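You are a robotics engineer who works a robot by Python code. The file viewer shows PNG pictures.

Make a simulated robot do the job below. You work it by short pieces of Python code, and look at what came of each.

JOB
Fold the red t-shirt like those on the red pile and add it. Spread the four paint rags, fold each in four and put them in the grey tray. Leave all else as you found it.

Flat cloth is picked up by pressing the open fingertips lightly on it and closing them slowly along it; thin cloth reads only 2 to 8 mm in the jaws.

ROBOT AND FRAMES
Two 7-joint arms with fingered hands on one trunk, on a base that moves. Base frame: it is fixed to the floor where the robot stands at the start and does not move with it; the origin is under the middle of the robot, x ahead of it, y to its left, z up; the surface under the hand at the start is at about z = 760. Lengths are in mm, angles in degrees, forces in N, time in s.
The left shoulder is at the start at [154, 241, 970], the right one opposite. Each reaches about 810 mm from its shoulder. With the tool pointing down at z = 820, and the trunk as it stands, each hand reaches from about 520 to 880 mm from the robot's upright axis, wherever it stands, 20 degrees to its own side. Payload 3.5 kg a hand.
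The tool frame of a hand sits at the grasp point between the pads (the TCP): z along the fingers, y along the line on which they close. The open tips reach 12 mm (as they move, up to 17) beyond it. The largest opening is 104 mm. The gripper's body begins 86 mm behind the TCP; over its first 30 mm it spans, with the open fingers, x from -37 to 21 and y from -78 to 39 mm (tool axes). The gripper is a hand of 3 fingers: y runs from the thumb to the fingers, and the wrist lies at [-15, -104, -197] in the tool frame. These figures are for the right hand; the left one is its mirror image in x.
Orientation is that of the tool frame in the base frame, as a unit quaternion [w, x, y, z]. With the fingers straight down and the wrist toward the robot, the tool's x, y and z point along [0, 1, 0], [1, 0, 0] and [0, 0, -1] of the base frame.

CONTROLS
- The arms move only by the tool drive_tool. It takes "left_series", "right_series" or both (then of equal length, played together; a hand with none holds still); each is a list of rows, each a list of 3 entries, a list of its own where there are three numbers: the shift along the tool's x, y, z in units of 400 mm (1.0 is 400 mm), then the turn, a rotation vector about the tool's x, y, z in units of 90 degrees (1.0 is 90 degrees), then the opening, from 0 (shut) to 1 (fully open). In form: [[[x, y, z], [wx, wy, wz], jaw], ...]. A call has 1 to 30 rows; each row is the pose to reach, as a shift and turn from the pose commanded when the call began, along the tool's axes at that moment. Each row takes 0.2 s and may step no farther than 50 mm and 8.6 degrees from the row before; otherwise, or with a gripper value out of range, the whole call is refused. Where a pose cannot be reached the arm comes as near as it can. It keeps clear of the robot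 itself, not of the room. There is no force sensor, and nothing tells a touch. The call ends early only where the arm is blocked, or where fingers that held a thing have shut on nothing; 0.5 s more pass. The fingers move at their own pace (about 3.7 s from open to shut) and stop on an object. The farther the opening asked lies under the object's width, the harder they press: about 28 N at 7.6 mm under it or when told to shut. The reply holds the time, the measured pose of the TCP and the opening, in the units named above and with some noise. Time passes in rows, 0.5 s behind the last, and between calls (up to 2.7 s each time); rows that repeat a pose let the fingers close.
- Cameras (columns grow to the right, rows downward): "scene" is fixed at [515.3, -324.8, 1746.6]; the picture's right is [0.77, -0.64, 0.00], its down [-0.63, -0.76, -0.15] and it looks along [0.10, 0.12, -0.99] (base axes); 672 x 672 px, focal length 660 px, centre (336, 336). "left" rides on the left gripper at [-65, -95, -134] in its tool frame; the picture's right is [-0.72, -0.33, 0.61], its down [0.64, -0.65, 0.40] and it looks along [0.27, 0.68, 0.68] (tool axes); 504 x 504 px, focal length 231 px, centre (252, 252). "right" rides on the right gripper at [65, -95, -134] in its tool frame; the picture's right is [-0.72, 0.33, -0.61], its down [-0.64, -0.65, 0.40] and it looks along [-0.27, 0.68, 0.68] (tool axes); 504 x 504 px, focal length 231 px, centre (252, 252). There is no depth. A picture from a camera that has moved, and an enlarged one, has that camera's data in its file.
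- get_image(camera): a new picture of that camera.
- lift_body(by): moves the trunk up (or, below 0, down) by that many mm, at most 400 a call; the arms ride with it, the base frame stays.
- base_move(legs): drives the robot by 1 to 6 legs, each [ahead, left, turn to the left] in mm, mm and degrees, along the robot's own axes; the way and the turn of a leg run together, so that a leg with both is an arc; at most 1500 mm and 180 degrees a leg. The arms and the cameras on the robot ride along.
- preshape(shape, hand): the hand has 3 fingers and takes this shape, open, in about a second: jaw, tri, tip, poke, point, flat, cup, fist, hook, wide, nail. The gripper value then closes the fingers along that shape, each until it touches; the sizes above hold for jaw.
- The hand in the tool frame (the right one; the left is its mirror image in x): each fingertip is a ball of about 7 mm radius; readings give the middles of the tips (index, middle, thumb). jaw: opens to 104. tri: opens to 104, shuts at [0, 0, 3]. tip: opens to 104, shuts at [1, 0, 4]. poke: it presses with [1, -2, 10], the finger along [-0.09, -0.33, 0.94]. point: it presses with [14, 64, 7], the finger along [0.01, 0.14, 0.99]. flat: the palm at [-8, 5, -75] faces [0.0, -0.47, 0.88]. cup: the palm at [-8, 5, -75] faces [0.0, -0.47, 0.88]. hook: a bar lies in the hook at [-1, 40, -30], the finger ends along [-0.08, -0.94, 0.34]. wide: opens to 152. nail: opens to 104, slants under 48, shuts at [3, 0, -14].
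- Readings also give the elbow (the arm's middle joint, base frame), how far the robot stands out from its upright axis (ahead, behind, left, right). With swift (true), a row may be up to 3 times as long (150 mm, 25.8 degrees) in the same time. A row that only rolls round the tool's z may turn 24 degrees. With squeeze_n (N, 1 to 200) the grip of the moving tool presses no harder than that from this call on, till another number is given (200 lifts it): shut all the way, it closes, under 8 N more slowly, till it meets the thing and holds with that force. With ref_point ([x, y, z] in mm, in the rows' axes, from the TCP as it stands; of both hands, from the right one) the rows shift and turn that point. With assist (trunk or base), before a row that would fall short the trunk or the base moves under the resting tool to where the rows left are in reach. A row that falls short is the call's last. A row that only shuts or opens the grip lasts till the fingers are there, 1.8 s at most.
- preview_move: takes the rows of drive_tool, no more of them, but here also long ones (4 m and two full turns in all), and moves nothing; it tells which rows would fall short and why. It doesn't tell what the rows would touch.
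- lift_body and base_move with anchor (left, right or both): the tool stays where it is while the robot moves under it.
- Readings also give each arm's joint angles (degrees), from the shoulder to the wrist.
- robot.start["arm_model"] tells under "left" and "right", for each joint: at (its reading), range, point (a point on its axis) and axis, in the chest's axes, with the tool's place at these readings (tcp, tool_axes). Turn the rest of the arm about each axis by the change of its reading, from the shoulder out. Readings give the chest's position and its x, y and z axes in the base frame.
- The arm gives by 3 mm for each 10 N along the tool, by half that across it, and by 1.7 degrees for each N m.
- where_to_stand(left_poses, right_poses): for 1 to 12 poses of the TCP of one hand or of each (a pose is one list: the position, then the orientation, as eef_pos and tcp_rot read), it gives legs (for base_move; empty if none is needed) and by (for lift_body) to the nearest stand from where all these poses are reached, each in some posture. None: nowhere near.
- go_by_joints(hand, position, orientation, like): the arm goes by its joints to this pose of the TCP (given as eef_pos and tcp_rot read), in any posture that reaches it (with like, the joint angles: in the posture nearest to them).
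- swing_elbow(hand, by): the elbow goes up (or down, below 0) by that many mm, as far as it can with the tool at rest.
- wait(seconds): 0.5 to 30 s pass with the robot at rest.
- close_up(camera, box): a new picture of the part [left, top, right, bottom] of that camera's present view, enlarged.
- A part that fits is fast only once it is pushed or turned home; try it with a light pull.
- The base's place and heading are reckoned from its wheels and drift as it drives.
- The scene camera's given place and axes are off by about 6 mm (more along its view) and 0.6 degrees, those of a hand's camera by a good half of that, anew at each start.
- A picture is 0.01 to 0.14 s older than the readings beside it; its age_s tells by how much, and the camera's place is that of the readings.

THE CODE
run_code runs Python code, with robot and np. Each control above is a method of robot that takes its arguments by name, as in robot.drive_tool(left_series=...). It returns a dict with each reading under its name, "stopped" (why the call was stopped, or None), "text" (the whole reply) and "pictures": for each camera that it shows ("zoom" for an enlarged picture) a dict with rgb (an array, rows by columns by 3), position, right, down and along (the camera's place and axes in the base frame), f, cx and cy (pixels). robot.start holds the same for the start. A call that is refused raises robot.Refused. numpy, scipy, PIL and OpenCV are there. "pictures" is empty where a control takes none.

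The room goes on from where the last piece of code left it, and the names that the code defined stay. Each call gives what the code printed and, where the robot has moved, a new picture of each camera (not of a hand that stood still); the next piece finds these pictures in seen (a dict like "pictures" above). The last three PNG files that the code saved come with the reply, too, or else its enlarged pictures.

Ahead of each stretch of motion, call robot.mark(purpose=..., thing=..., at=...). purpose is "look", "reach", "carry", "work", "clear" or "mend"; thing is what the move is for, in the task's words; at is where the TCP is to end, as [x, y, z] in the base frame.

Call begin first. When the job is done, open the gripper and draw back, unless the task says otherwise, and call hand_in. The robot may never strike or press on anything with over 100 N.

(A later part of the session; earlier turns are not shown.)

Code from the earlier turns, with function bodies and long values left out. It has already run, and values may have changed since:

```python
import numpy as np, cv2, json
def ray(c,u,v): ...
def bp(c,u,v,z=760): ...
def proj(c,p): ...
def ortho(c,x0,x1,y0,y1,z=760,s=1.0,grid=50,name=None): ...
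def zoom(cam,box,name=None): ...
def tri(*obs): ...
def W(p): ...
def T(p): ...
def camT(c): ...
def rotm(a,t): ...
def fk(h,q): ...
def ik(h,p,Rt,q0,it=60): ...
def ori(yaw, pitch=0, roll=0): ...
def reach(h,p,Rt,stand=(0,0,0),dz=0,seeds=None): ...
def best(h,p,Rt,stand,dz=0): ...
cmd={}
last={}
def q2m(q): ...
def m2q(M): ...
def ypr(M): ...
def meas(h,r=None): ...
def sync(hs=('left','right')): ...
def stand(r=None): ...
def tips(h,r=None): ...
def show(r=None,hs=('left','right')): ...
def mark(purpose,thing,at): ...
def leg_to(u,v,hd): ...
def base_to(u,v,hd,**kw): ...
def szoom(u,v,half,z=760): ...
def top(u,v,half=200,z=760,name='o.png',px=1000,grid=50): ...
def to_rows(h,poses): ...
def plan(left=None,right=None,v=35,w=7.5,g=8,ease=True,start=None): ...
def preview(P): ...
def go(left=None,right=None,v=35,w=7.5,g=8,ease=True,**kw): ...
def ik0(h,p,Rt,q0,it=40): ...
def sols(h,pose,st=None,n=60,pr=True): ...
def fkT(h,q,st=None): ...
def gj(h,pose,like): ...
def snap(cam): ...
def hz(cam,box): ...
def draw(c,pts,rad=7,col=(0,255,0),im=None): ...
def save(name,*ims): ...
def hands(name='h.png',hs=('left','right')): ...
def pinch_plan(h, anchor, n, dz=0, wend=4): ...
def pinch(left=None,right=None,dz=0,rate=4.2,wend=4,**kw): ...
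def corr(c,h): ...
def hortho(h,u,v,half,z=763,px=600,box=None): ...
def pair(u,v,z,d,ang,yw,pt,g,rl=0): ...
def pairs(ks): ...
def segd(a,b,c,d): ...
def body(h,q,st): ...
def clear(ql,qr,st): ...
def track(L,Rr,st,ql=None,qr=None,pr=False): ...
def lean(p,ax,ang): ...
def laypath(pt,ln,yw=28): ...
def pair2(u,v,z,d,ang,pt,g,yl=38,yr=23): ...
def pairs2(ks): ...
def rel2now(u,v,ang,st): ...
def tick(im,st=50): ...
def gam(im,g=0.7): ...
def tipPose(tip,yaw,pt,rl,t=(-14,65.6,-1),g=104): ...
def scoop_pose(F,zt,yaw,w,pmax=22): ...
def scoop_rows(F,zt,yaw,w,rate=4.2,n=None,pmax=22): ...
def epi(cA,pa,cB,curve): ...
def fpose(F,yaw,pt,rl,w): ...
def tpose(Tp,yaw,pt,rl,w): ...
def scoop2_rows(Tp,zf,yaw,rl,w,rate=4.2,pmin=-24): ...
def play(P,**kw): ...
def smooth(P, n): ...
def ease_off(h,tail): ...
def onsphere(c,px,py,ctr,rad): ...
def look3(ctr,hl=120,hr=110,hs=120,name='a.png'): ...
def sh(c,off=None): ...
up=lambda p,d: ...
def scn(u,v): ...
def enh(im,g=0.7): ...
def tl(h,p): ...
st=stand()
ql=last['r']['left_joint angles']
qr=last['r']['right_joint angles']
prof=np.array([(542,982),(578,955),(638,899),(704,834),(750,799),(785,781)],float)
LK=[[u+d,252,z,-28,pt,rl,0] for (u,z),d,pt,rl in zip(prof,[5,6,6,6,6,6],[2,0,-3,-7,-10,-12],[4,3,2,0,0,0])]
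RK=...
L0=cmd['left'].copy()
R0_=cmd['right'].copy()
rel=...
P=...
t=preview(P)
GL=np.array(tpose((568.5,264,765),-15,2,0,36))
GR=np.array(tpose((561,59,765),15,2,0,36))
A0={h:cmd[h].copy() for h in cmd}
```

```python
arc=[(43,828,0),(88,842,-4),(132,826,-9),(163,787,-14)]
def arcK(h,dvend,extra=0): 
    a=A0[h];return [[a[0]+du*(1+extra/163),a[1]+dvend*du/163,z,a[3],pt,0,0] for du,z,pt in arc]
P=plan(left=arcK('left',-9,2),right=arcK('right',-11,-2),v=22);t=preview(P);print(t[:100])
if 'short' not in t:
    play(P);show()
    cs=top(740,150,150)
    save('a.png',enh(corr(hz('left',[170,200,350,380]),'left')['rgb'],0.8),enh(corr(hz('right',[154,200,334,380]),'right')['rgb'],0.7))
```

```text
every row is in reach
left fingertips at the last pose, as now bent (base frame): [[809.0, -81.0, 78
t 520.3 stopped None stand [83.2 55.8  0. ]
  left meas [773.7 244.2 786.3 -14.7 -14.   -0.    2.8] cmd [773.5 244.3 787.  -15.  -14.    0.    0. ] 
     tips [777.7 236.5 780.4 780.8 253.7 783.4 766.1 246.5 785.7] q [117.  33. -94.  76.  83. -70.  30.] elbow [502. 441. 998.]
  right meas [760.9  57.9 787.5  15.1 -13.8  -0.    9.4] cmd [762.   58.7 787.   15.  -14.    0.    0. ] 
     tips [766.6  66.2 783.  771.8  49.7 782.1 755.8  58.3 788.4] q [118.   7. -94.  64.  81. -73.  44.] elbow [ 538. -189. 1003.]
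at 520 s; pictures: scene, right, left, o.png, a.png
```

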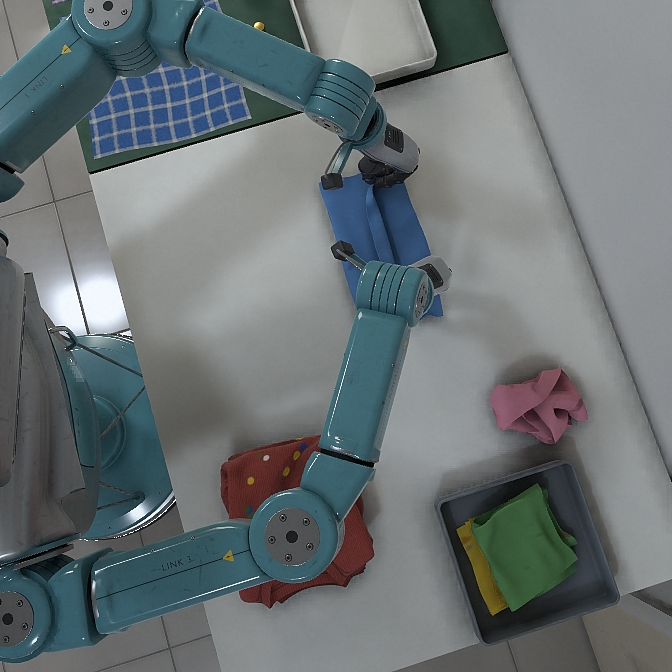

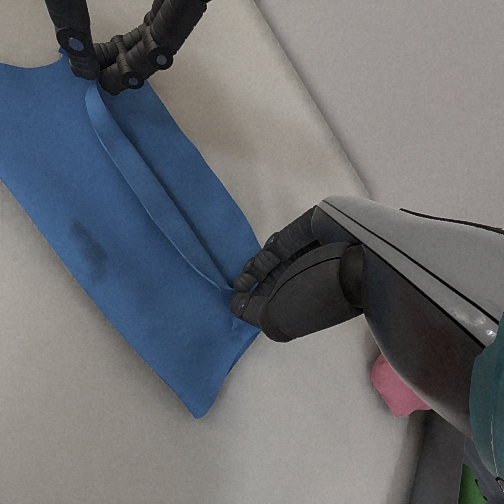

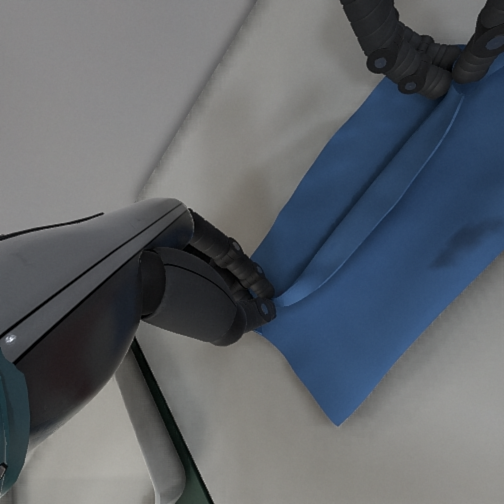

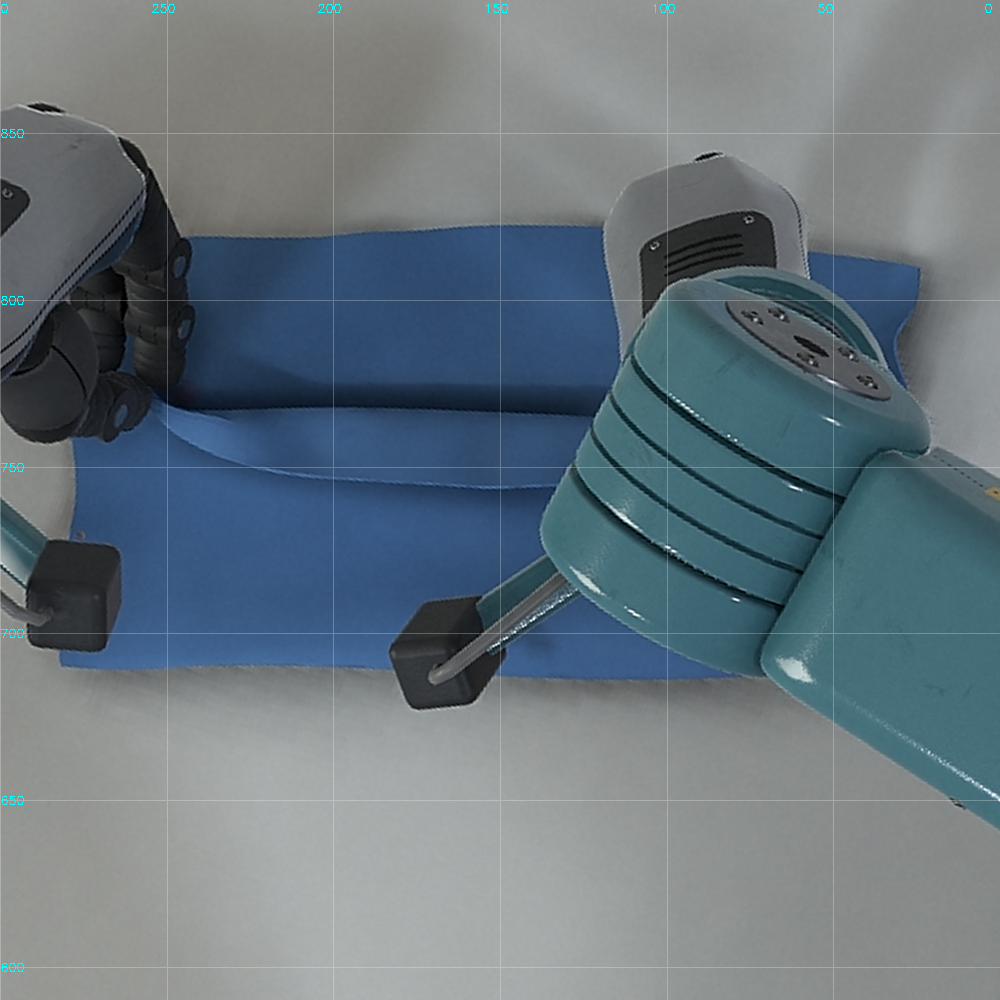

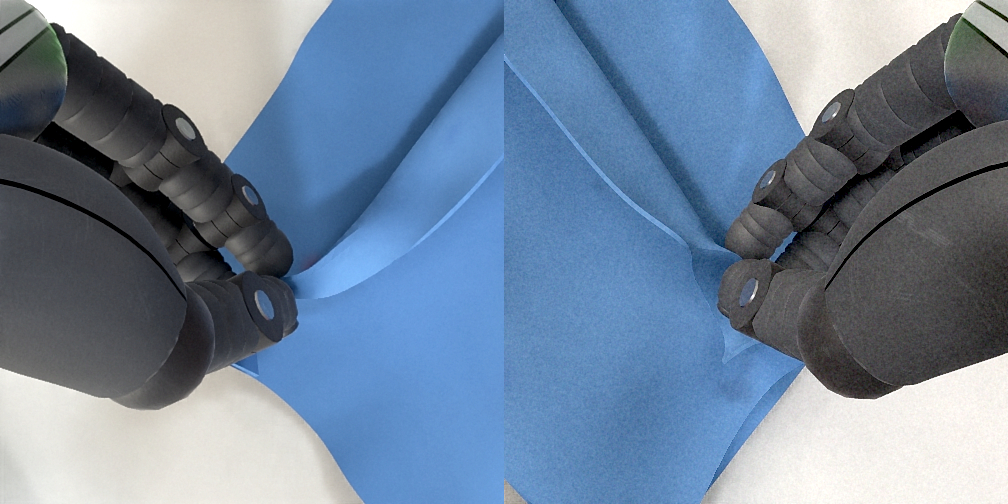

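```python
L0=cmd['left'].copy();R0_=cmd['right'].copy()
def relrows(c,du):
    return np.array([c+[du*0.4,0,0,0,0,0,0],c+[du*0.8,0,-1,0,0,0,0],c+[du,0,-1,0,0,0,0],c+[du+1,0,-1,0,1,0,7],c+[du+2,0,-1,0,2,0,14],c+[du+3,0,-1,0,3,0,21],c+[du+3,0,-1,0,4,0,28],c+[du+3,0,-1,0,5,0,34]])
play({'left':relrows(L0,15),'right':relrows(R0_,10)});show()
cs=top(760,150,150)
save('a.png',enh(corr(hz('left',[170,150,400,380]),'left')['rgb'],0.8),enh(corr(hz('right',[104,150,334,380]),'right')['rgb'],0.7))
```

```text
t 522.5 stopped None stand [83.2 55.8  0. ]
  left meas [791.5 244.6 785.1 -14.7  -9.3  -0.1  33.1] cmd [791.5 244.3 786.  -15.   -9.    0.   34. ] 
     tips [810.7 232.7 777.7 816.8 249.3 777.9 768.  250.  786. ] q [116.  34. -93.  76.  80. -66.  30.] elbow [501. 443. 993.]
  right meas [774.2  57.9 786.5  15.   -9.    0.2  31.5] cmd [775.   58.7 786.   15.   -9.    0.   34. ] 
     tips [795.2  69.5 778.4 798.7  53.7 778.8 751.2  50.5 786.8] q [117.   8. -94.  67.  76. -69.  47.] elbow [ 537. -197. 1000.]
at 522 s; pictures: scene, right, left, o.png, a.png
```

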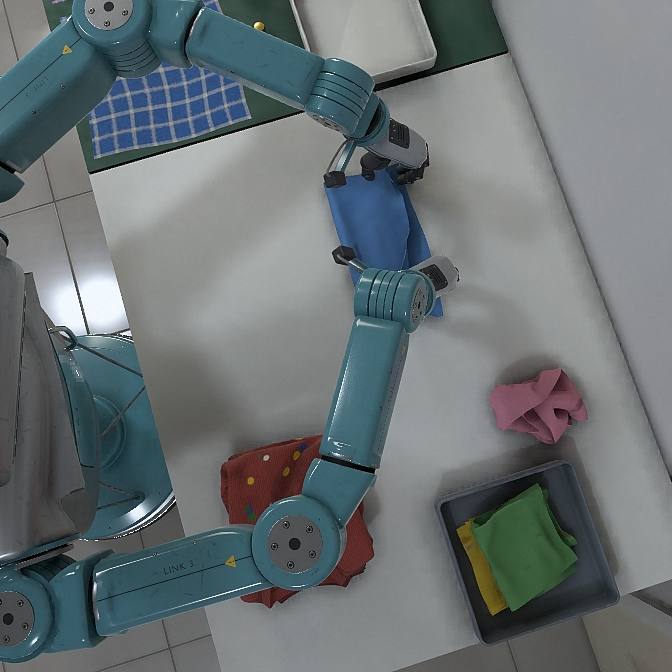

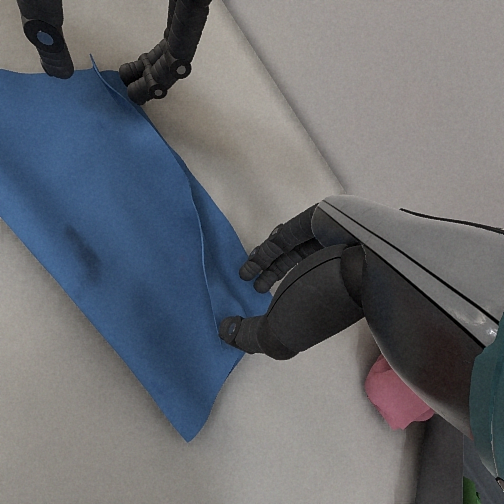

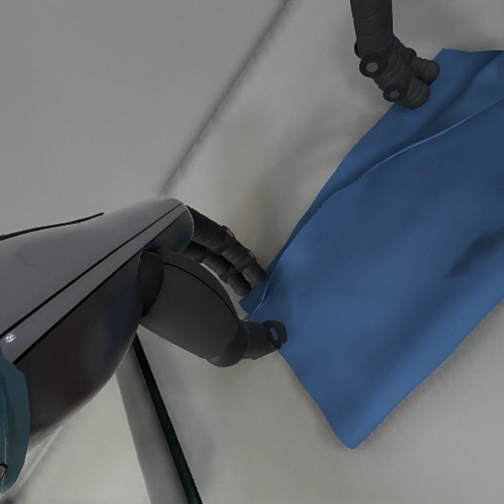

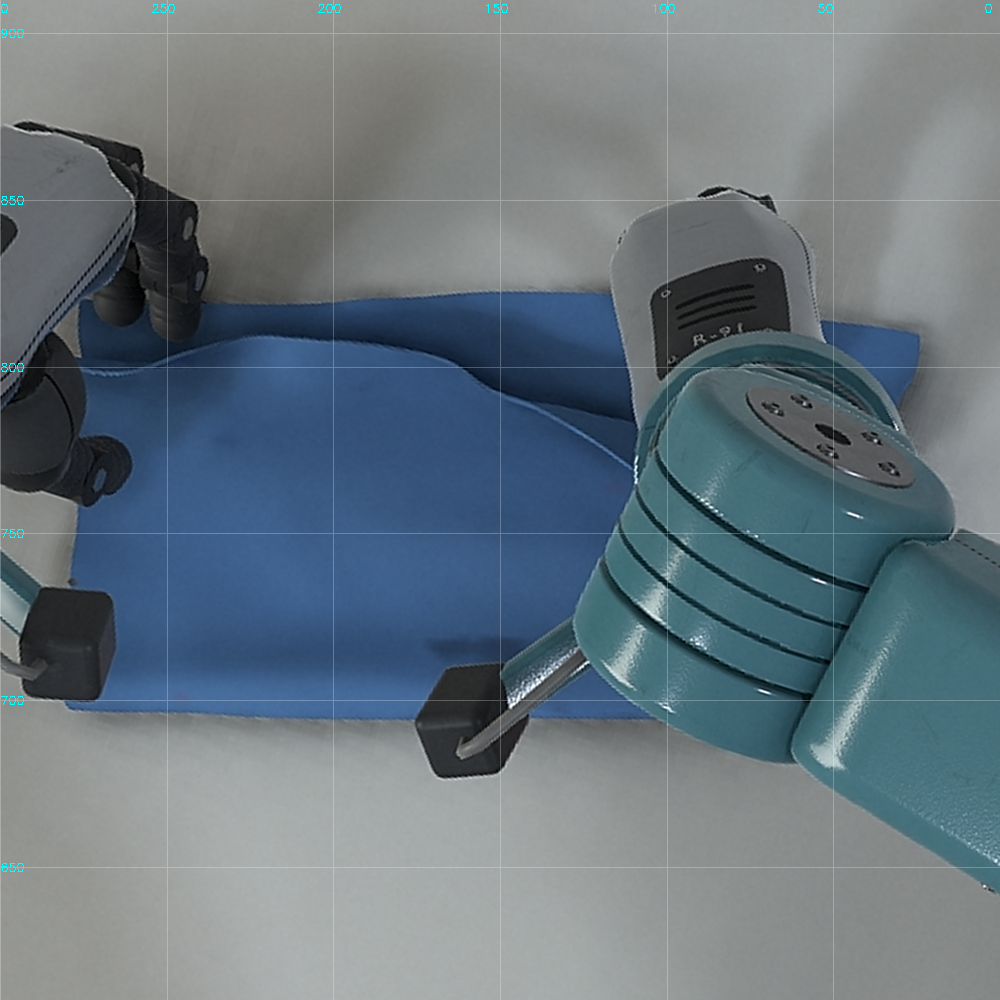

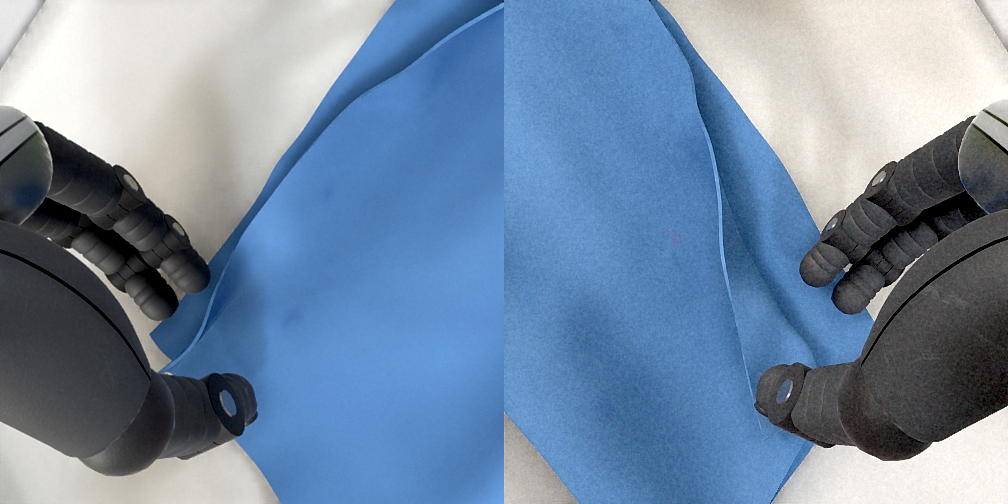

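```python
cr=corr(hz('right',[190,260,290,360]),'right');cl=corr(hz('left',[330,60,504,234]),'left')
save('a.png',enh(cr['rgb'],0.7),enh(cl['rgb'],0.8))
c2=corr(hz('right',[104,150,334,380]),'right')
for px in[(258,428),(252,405),(232,330),(218,250)]:
    print(px,[bp(c2,*px,z).round().tolist() for z in(770,777,785)])
    print(epi(c2,px,snap('left'),[(504,93),(470,115),(440,133),(410,147),(385,160),(360,180)]))
```

```text
(258, 428) [[745.0, 41.0, 770.0], [742.0, 44.0, 777.0], [740.0, 47.0, 785.0]]
(array([754.5,  33. , 748.8]), [2.3, 2.3])
(252, 405) [[748.0, 48.0, 770.0], [745.0, 51.0, 777.0], [743.0, 53.0, 785.0]]
(array([751.7,  45.8, 763.3]), [1.1, 1.1])
(232, 330) [[759.0, 72.0, 770.0], [756.0, 73.0, 777.0], [752.0, 75.0, 785.0]]
(array([755.3,  73.3, 778. ]), [0.0, 0.0])
(218, 250) [[773.0, 97.0, 770.0], [770.0, 97.0, 777.0], [765.0, 97.0, 785.0]]
(array([768.4,  96.9, 779.2]), [0.0, 0.0])
at 522 s; pictures: a.png
```

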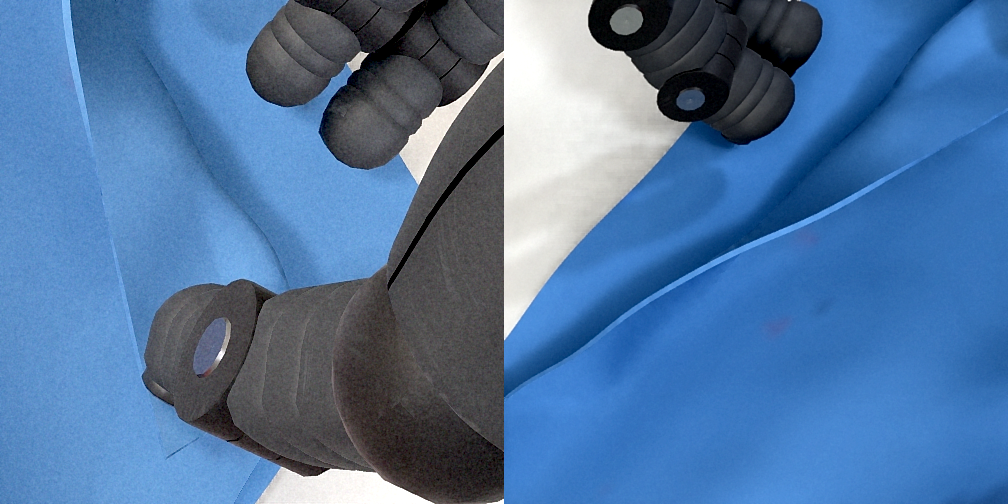

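```python
mark('work','blue rag',[835,150,785])
RK=[tpose((738,64,786),12,0,0,30),tpose((737,73,775),8,8,0,28),tpose((750,70,773.5),6,10,0,28),tpose((772,60,774),6,10,0,28),tpose((795,50,776),6,10,0,28),tpose((818,44,781),8,10,0,28)]
LK=[tpose((770,251,785),-15,-4,0,32),tpose((773,252,781),-15,2,0,30),tpose((779,253,779),-15,5,0,28),tpose((792,254,778),-15,8,0,28),tpose((808,254,778),-15,8,0,28),tpose((826,254,781),-15,8,0,28)]
P=plan(left=LK,right=RK,v=13,w=6);t=preview(P);print(len(P['left']),t[:100])
if 'short' not in t:
    play(P);show()
    save('a.png',enh(corr(hz('left',[170,150,480,460]),'left')['rgb'],0.8),enh(corr(hz('right',[24,150,334,460]),'right')['rgb'],0.7))
```

```text
11 every row is in reach
left fingertips at the last pose, as now bent (base frame): [[891.0, -116.0, 7
t 525.0 stopped None stand [83.2 55.8  0. ]
  left meas [846.5 249.  786.1 -14.9   7.8  -0.3  27.4] cmd [846.1 248.6 787.2 -15.    8.    0.   28. ] 
     tips [865.  237.8 785.1 869.6 254.3 784.6 826.  254.  780.3] q [113.  36. -93.  77.  68. -49.  35.] elbow [494. 456. 976.]
  right meas [837.7  46.6 788.7   8.1  10.    0.1  29.2] cmd [838.4  46.9 787.9   8.   10.    0.   28. ] 
     tips [858.3  55.3 789.  860.7  38.2 789.1 816.8  43.9 782.4] q [ 117.   11. -101.   71.   56.  -57.   67.] elbow [ 537. -210.  997.]
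at 525 s; pictures: scene, right, left, a.png
```

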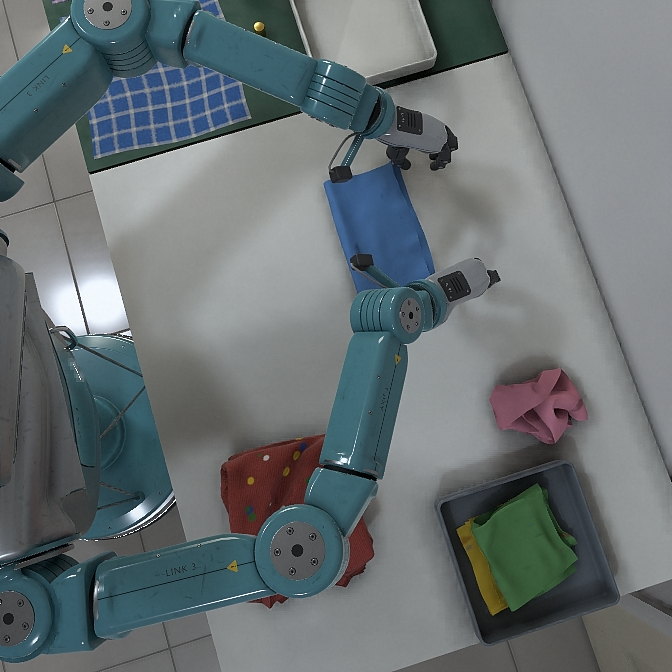

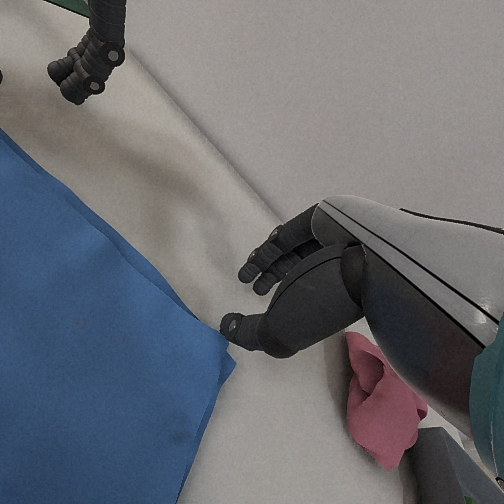

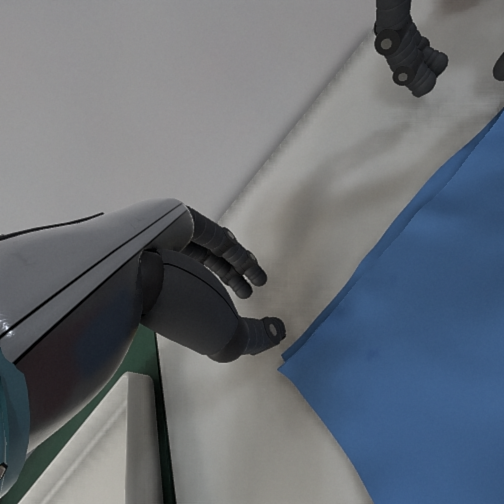

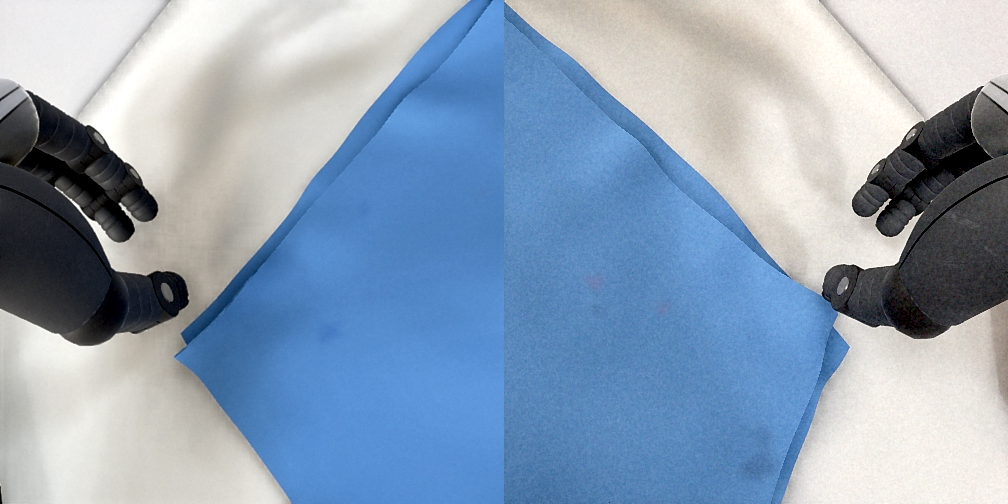

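```python
im=hortho('right',760,60,70,z=764,box=[0,150,354,504])
mark('reach','blue rag',[755,45,769])
GL=np.array(fpose((753,14,765),-94,-1,0,45));GL[2]=769;print(GL)
P=plan(left=[[835,235,822,-32,5,0,34],[785,150,835,-70,1,0,42],up(GL,30)],right=[[825,25,825,15,8,0,30],[770,-65,885,35,4,0,30],[730,-105,895,45,2,0,30]],v=35)
print(len(P['left']),track(P['left'],P['right'],st,ql=last['r']['left_joint angles'],qr=last['r']['right_joint angles']));t=preview(P);print(t[:100])
save('b.png',im)
if 'short' not in t:
    play(P);show()
    cs=top(760,150,150)
    save('a.png',im,hortho('left',755,45,70,z=764,box=[120,120,420,420]),hortho('right',755,45,70,z=764,box=[100,100,400,400]))
```

```text
[755.1  43.9 769.  -94.   -1.    0.   45. ]
12 (0, 26, 77)
every row is in reach
left fingertips at the last pose, as now bent (base frame): [[699.0, -267.0, 7
t 527.9 stopped None stand [83.2 55.9  0. ]
  left meas [755.6  43.6 797.4 -93.6  -1.1  -0.   43.9] cmd [755.1  43.9 799.  -94.   -1.    0.   45. ] 
     tips [747.8  14.8 793.3 764.9  14.1 792.5 757.   73.8 795.7] q [111.   2. -80.  39. 112. -76. -60.] elbow [537. 284. 974.]
  right meas [ 729.3 -106.1  895.    45.     2.2    0.1   30.6] cmd [ 730. -105.  895.   45.    2.    0.   30.] 
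     tips [ 741.2  -85.8  891.8  752.6  -99.1  892.5  714.  -121.4  891.8] q [126.  46. -89.  93.  98. -62.   3.] elbow [ 457. -380. 1031.]
at 528 s; pictures: scene, right, left, b.png, o.png, a.png
```

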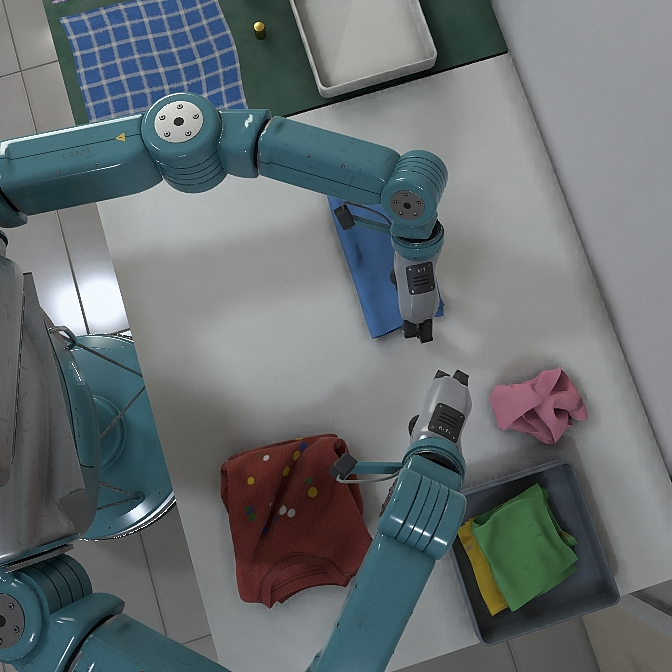

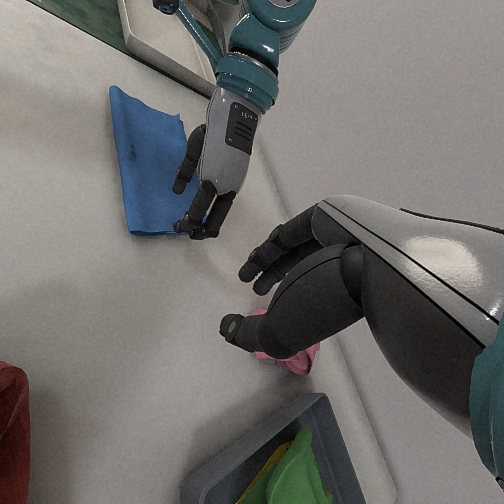

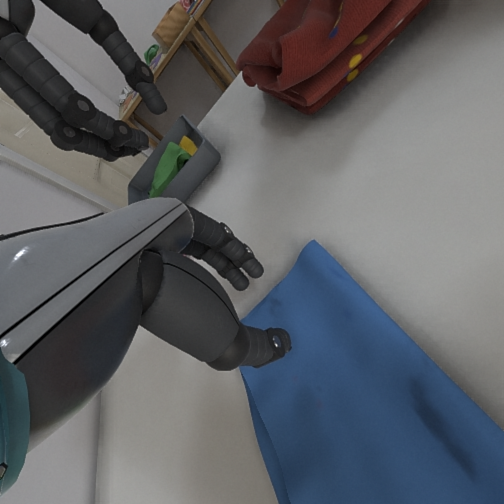

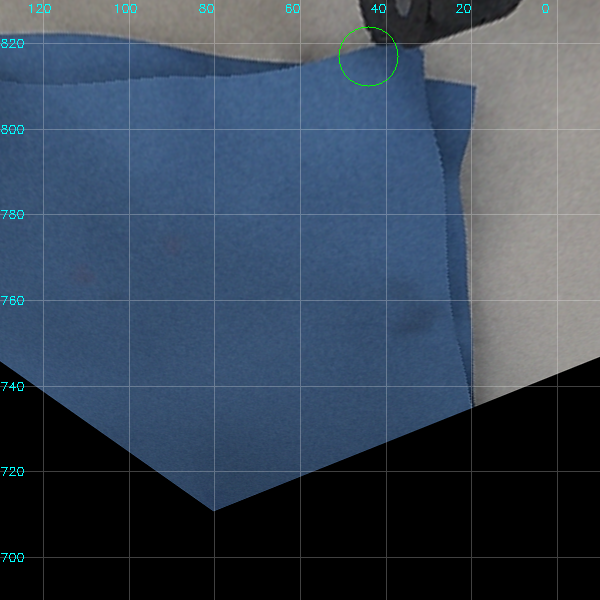

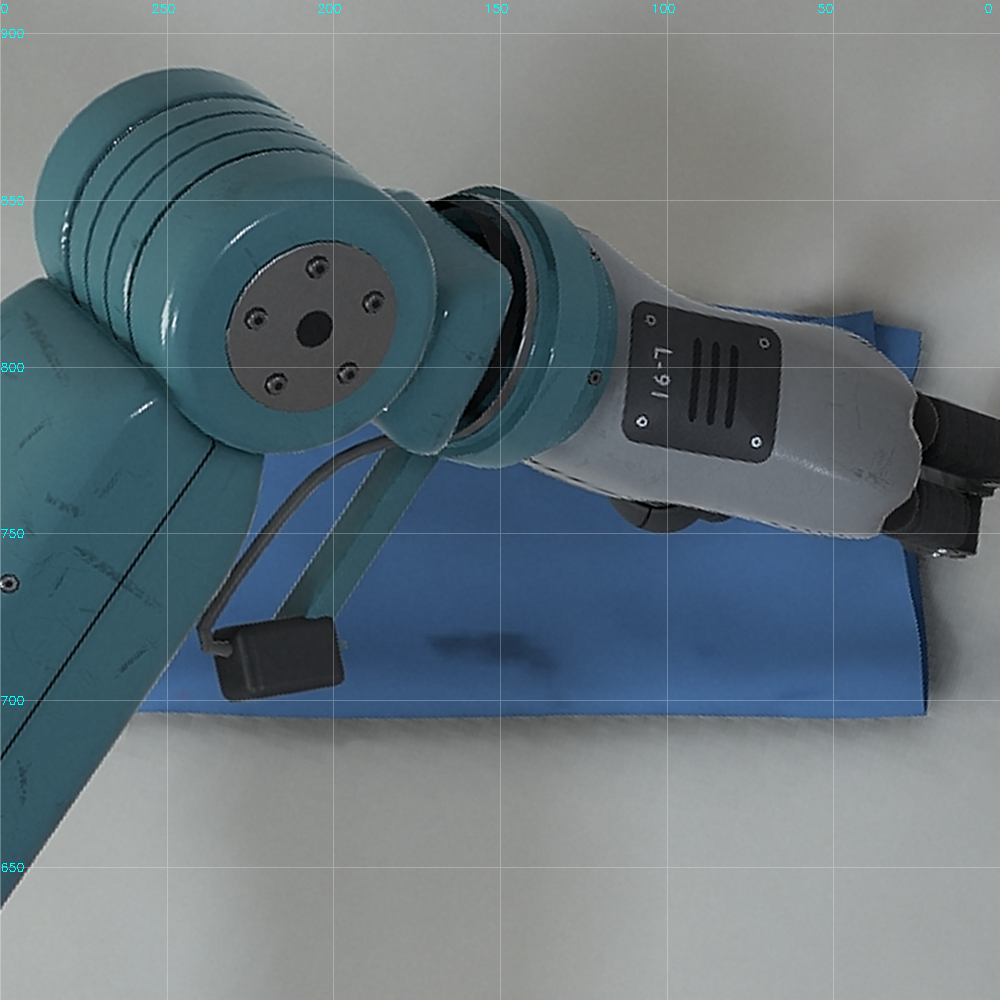

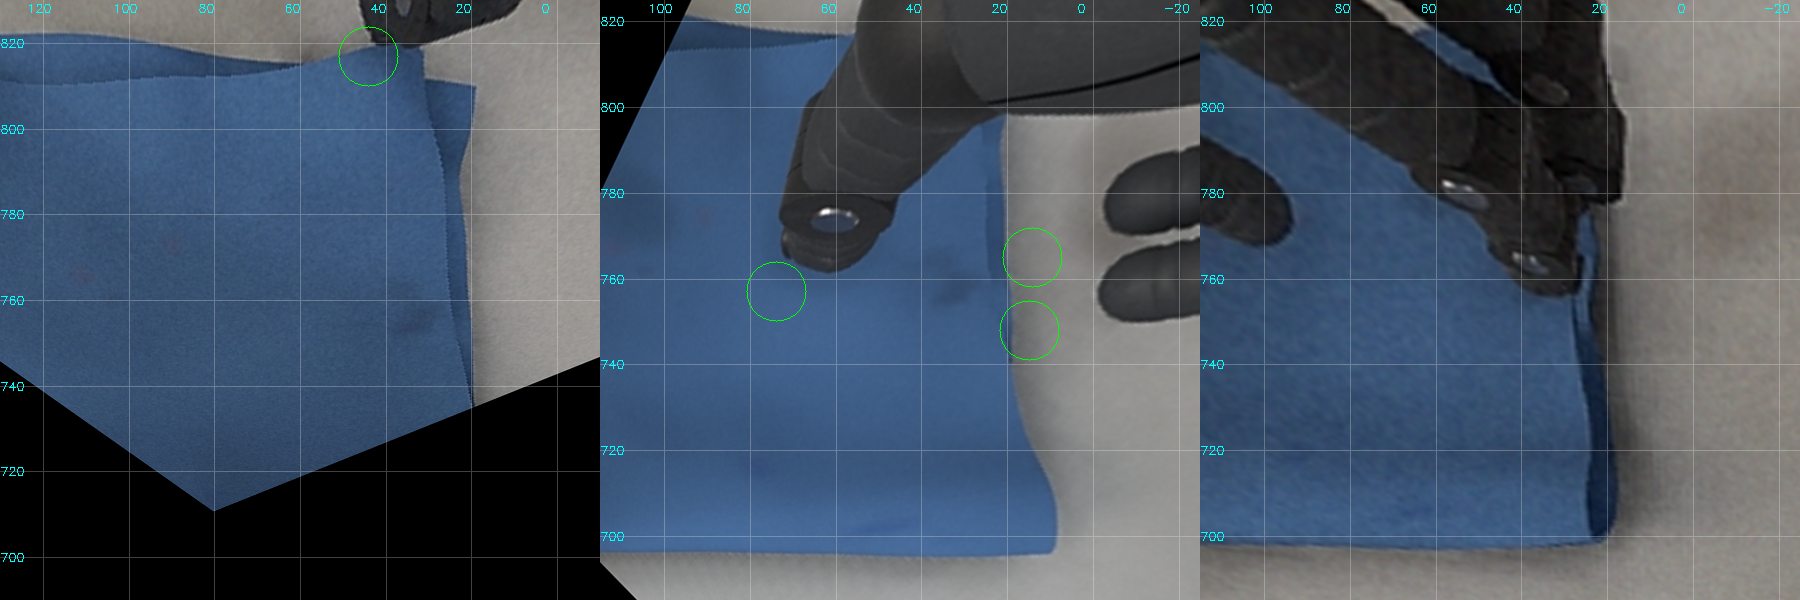

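```python
GL=np.array(fpose((758,10.5,765),-91,-1,0,45));GL[2]=769;print(GL)
go(left=[up(GL,8),GL],v=14)
pinch(left=-1,dz=-0.6,squeeze_n=12);show(hs=('left',))
B0=cmd['left'].copy()
mark('work','blue rag',[758,206,793])
play({'left':ease_off('left',[(0,2,16),(0.5,6,29),(1,12,40)])});show(hs=('left',))
cl,cr,cs=look3([758,70,790],hl=90,hr=50,hs=110)
```

```text
[758.5  40.4 769.  -91.   -1.    0.   45. ]
t 531.6 stopped None stand [83.2 55.9  0. ]
  left meas [758.9  58.8 771.2 -90.8  -0.8  -0.1  13.1] cmd [758.9  60.9 768.8 -91.   -1.    0.    0. ] 
     tips [753.3  48.5 767.8 769.8  48.1 768.6 758.3  64.1 771.3] q [107.   6. -79.  44. 110. -73. -58.] elbow [536. 304. 956.]
t 533.1 stopped None stand [83.2 55.8  0. ]
  left meas [760.9  73.3 808.1 -90.7  -1.1  -0.1   9.4] cmd [759.9  72.9 808.8 -91.   -1.    0.    0. ] 
     tips [755.3  63.  804.6 771.   64.4 805.2 759.   79.3 807.3] q [110.   8. -78.  44. 110. -77. -56.] elbow [537. 312. 975.]
at 533 s; pictures: scene, left, a.png
```

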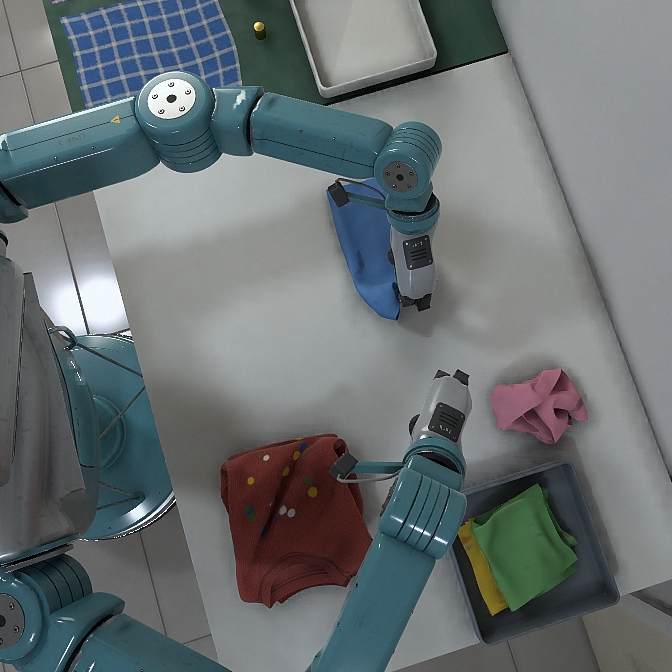

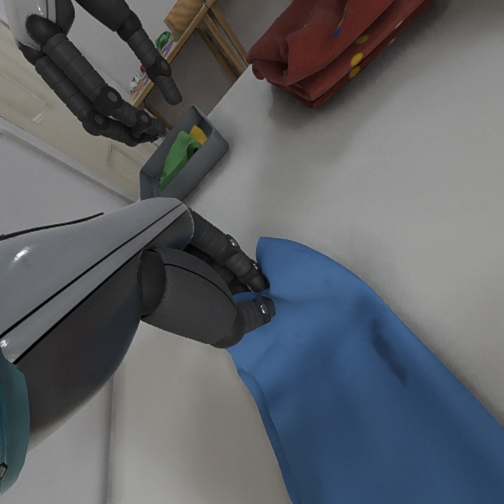

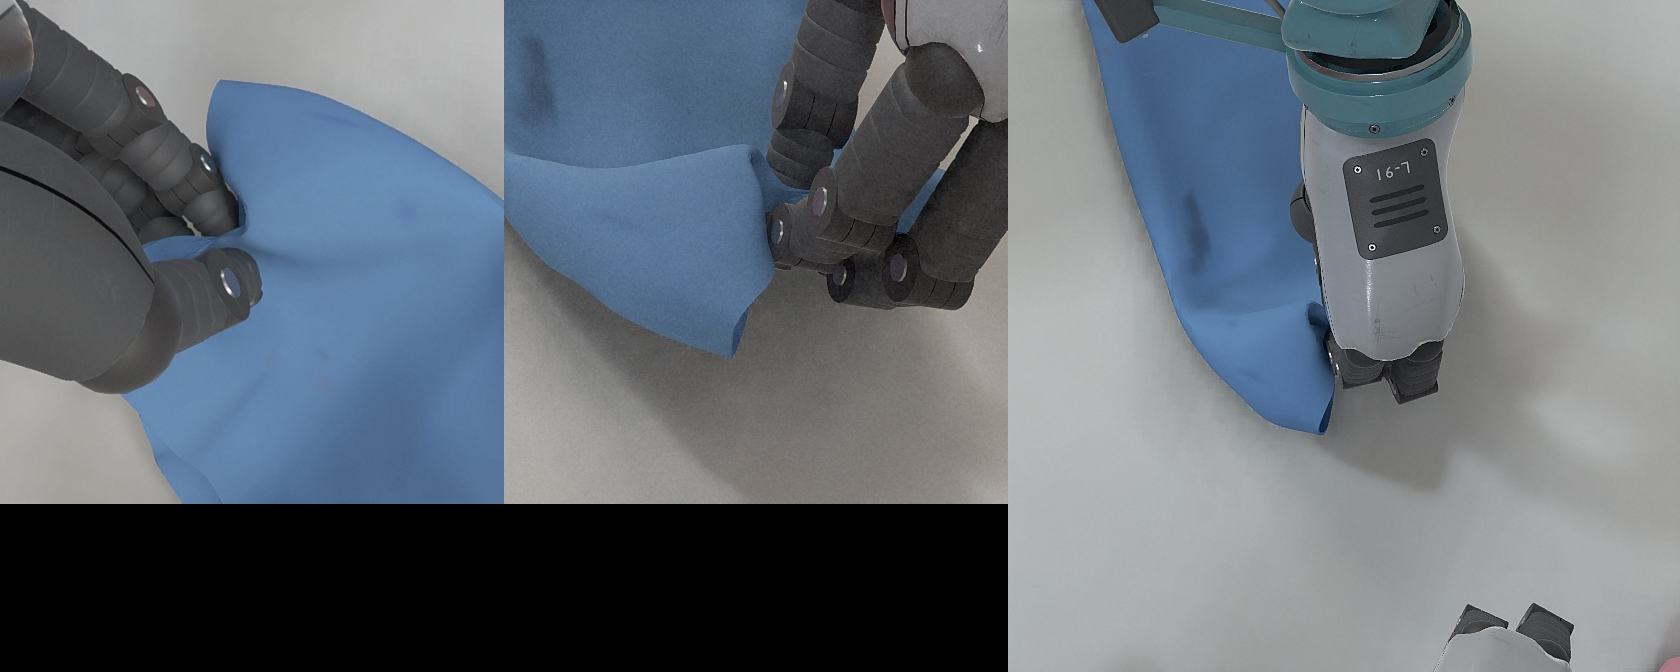

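```python
P=plan(left=[[760,104,826,-91,4,0,0],[760,146,832,-91,11,0,0],[760,185,817,-91,18,0,0],[760,208,794,-91,22,0,0]],v=20);t=preview(P);print(t[:100])
if 'short' not in t:
    play(P);show(hs=('left',))
    cs=top(760,200,110)
    cl,cr,cs=look3([758,220,780],hl=140,hr=50,hs=110)
```

```text
every row is in reach
left fingertips at the last pose, as now bent (base frame): [[773.0, -109.0, 7
t 535.4 stopped None stand [83.2 55.8  0. ]
  left meas [760.1 208.3 793.1 -90.7  22.1  -0.2   9.4] cmd [760. 208. 794. -91.  22.   0.   0.] 
     tips [754.6 197.5 794.  771.1 197.6 794.  758.8 212.9 789.8] q [ 98.  30. -66.  50. 127. -80. -77.] elbow [503. 430. 920.]
at 535 s; pictures: scene, left, o.png, a.png
```

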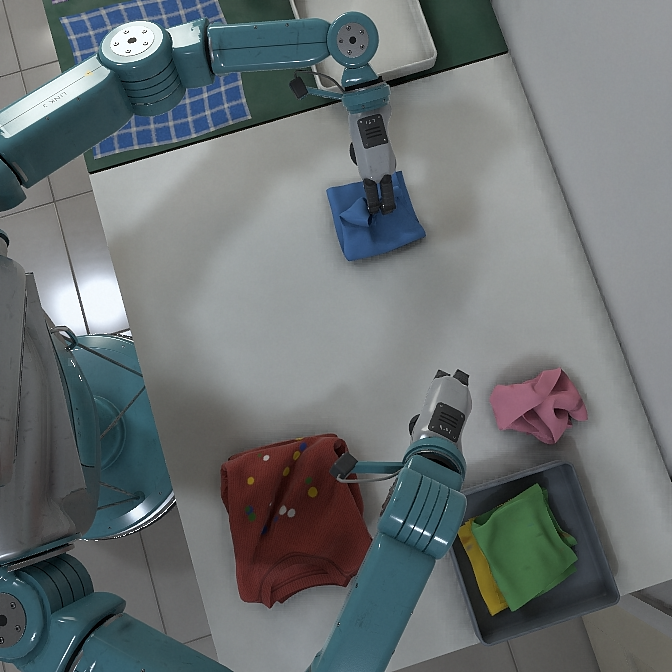

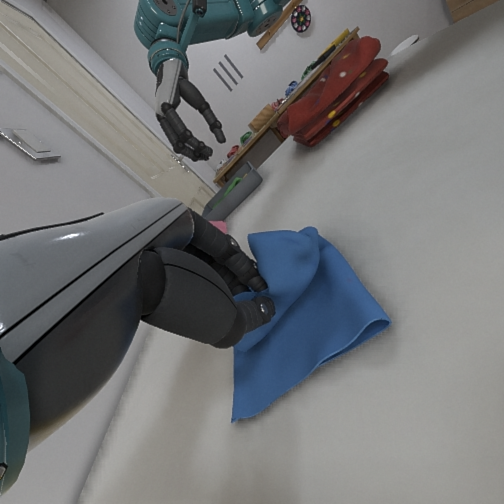

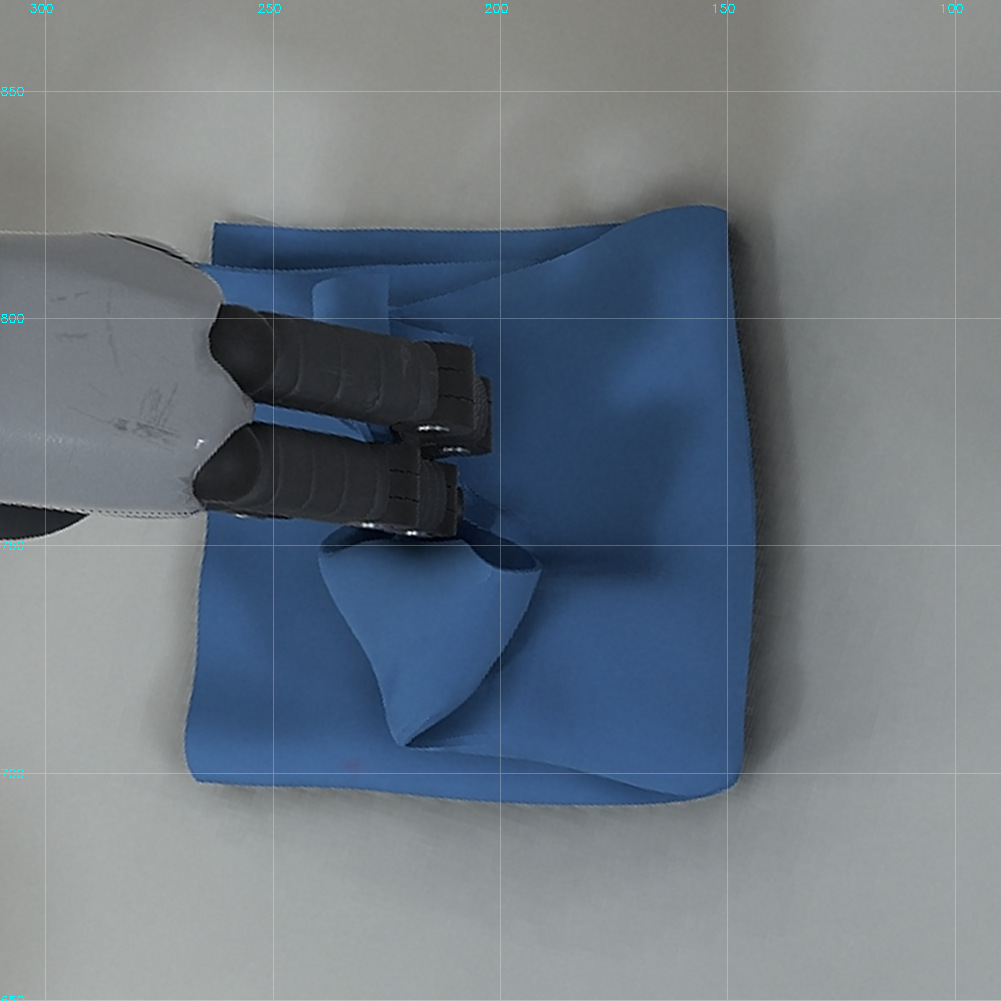

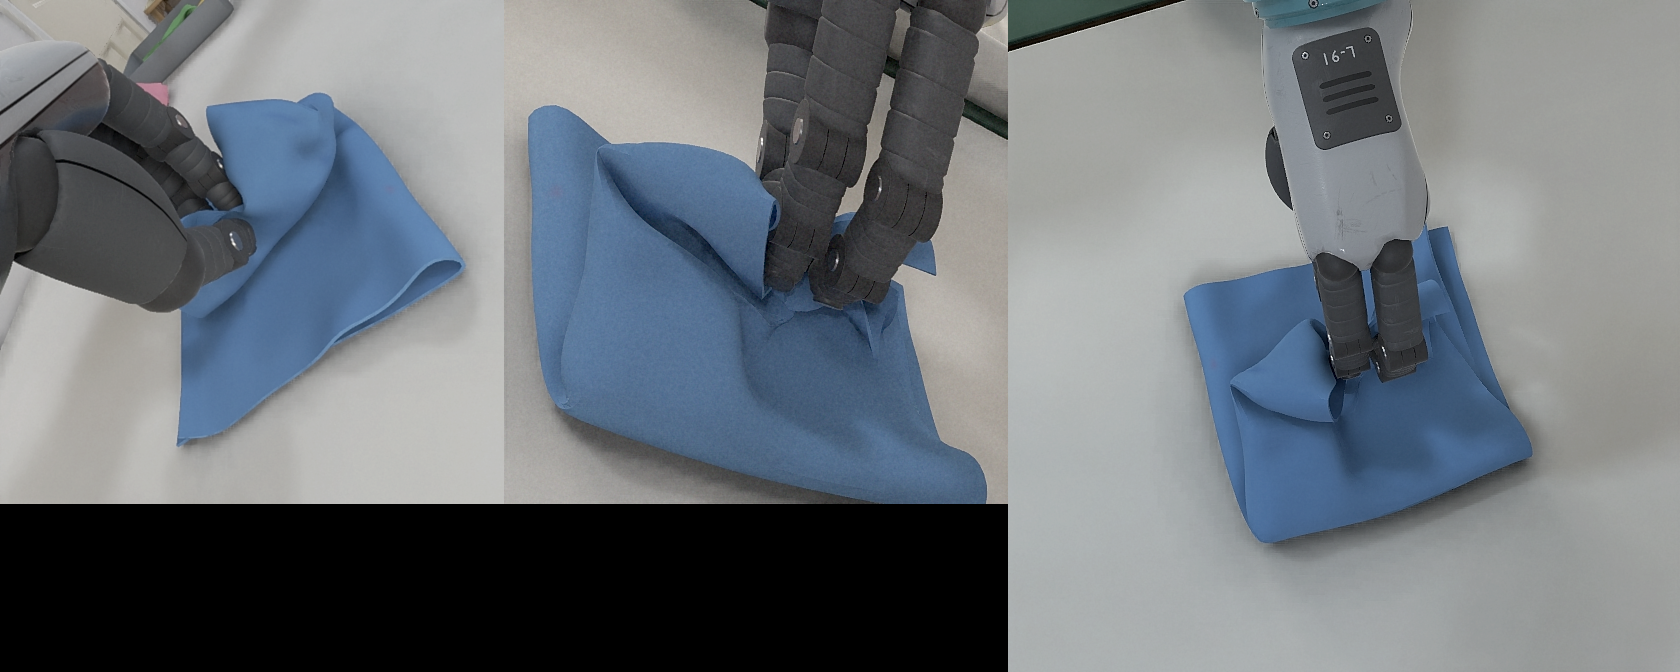

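```python
L0=cmd['left'].copy()
play({'left':np.array([L0+[0,3,-1,0,0,0,0],L0+[0,5,-1,0,-1,0,7],L0+[0,7,0,0,-3,0,14],L0+[0,8,1,0,-6,0,21],L0+[0,8,3,0,-10,0,28],L0+[0,7,5,0,-14,0,35],L0+[0,5,7,0,-18,0,42],L0+[0,3,8,0,-22,0,48]])});show(hs=('left',))
cs=top(760,200,110)
cl,cr,cs=look3([758,220,780],hl=140,hr=50,hs=110)
```

```text
t 537.4 stopped None stand [83.2 55.8  0. ]
  left meas [760.3 211.5 800.5 -90.8   0.1   0.1  44.9] cmd [760. 211. 802. -91.   0.   0.  48.] 
     tips [753.5 180.3 796.2 770.7 180.4 796.9 760.3 242.8 797.6] q [108.  27. -75.  54. 112. -82. -64.] elbow [516. 412. 961.]
at 538 s; pictures: scene, left, o.png, a.png
```

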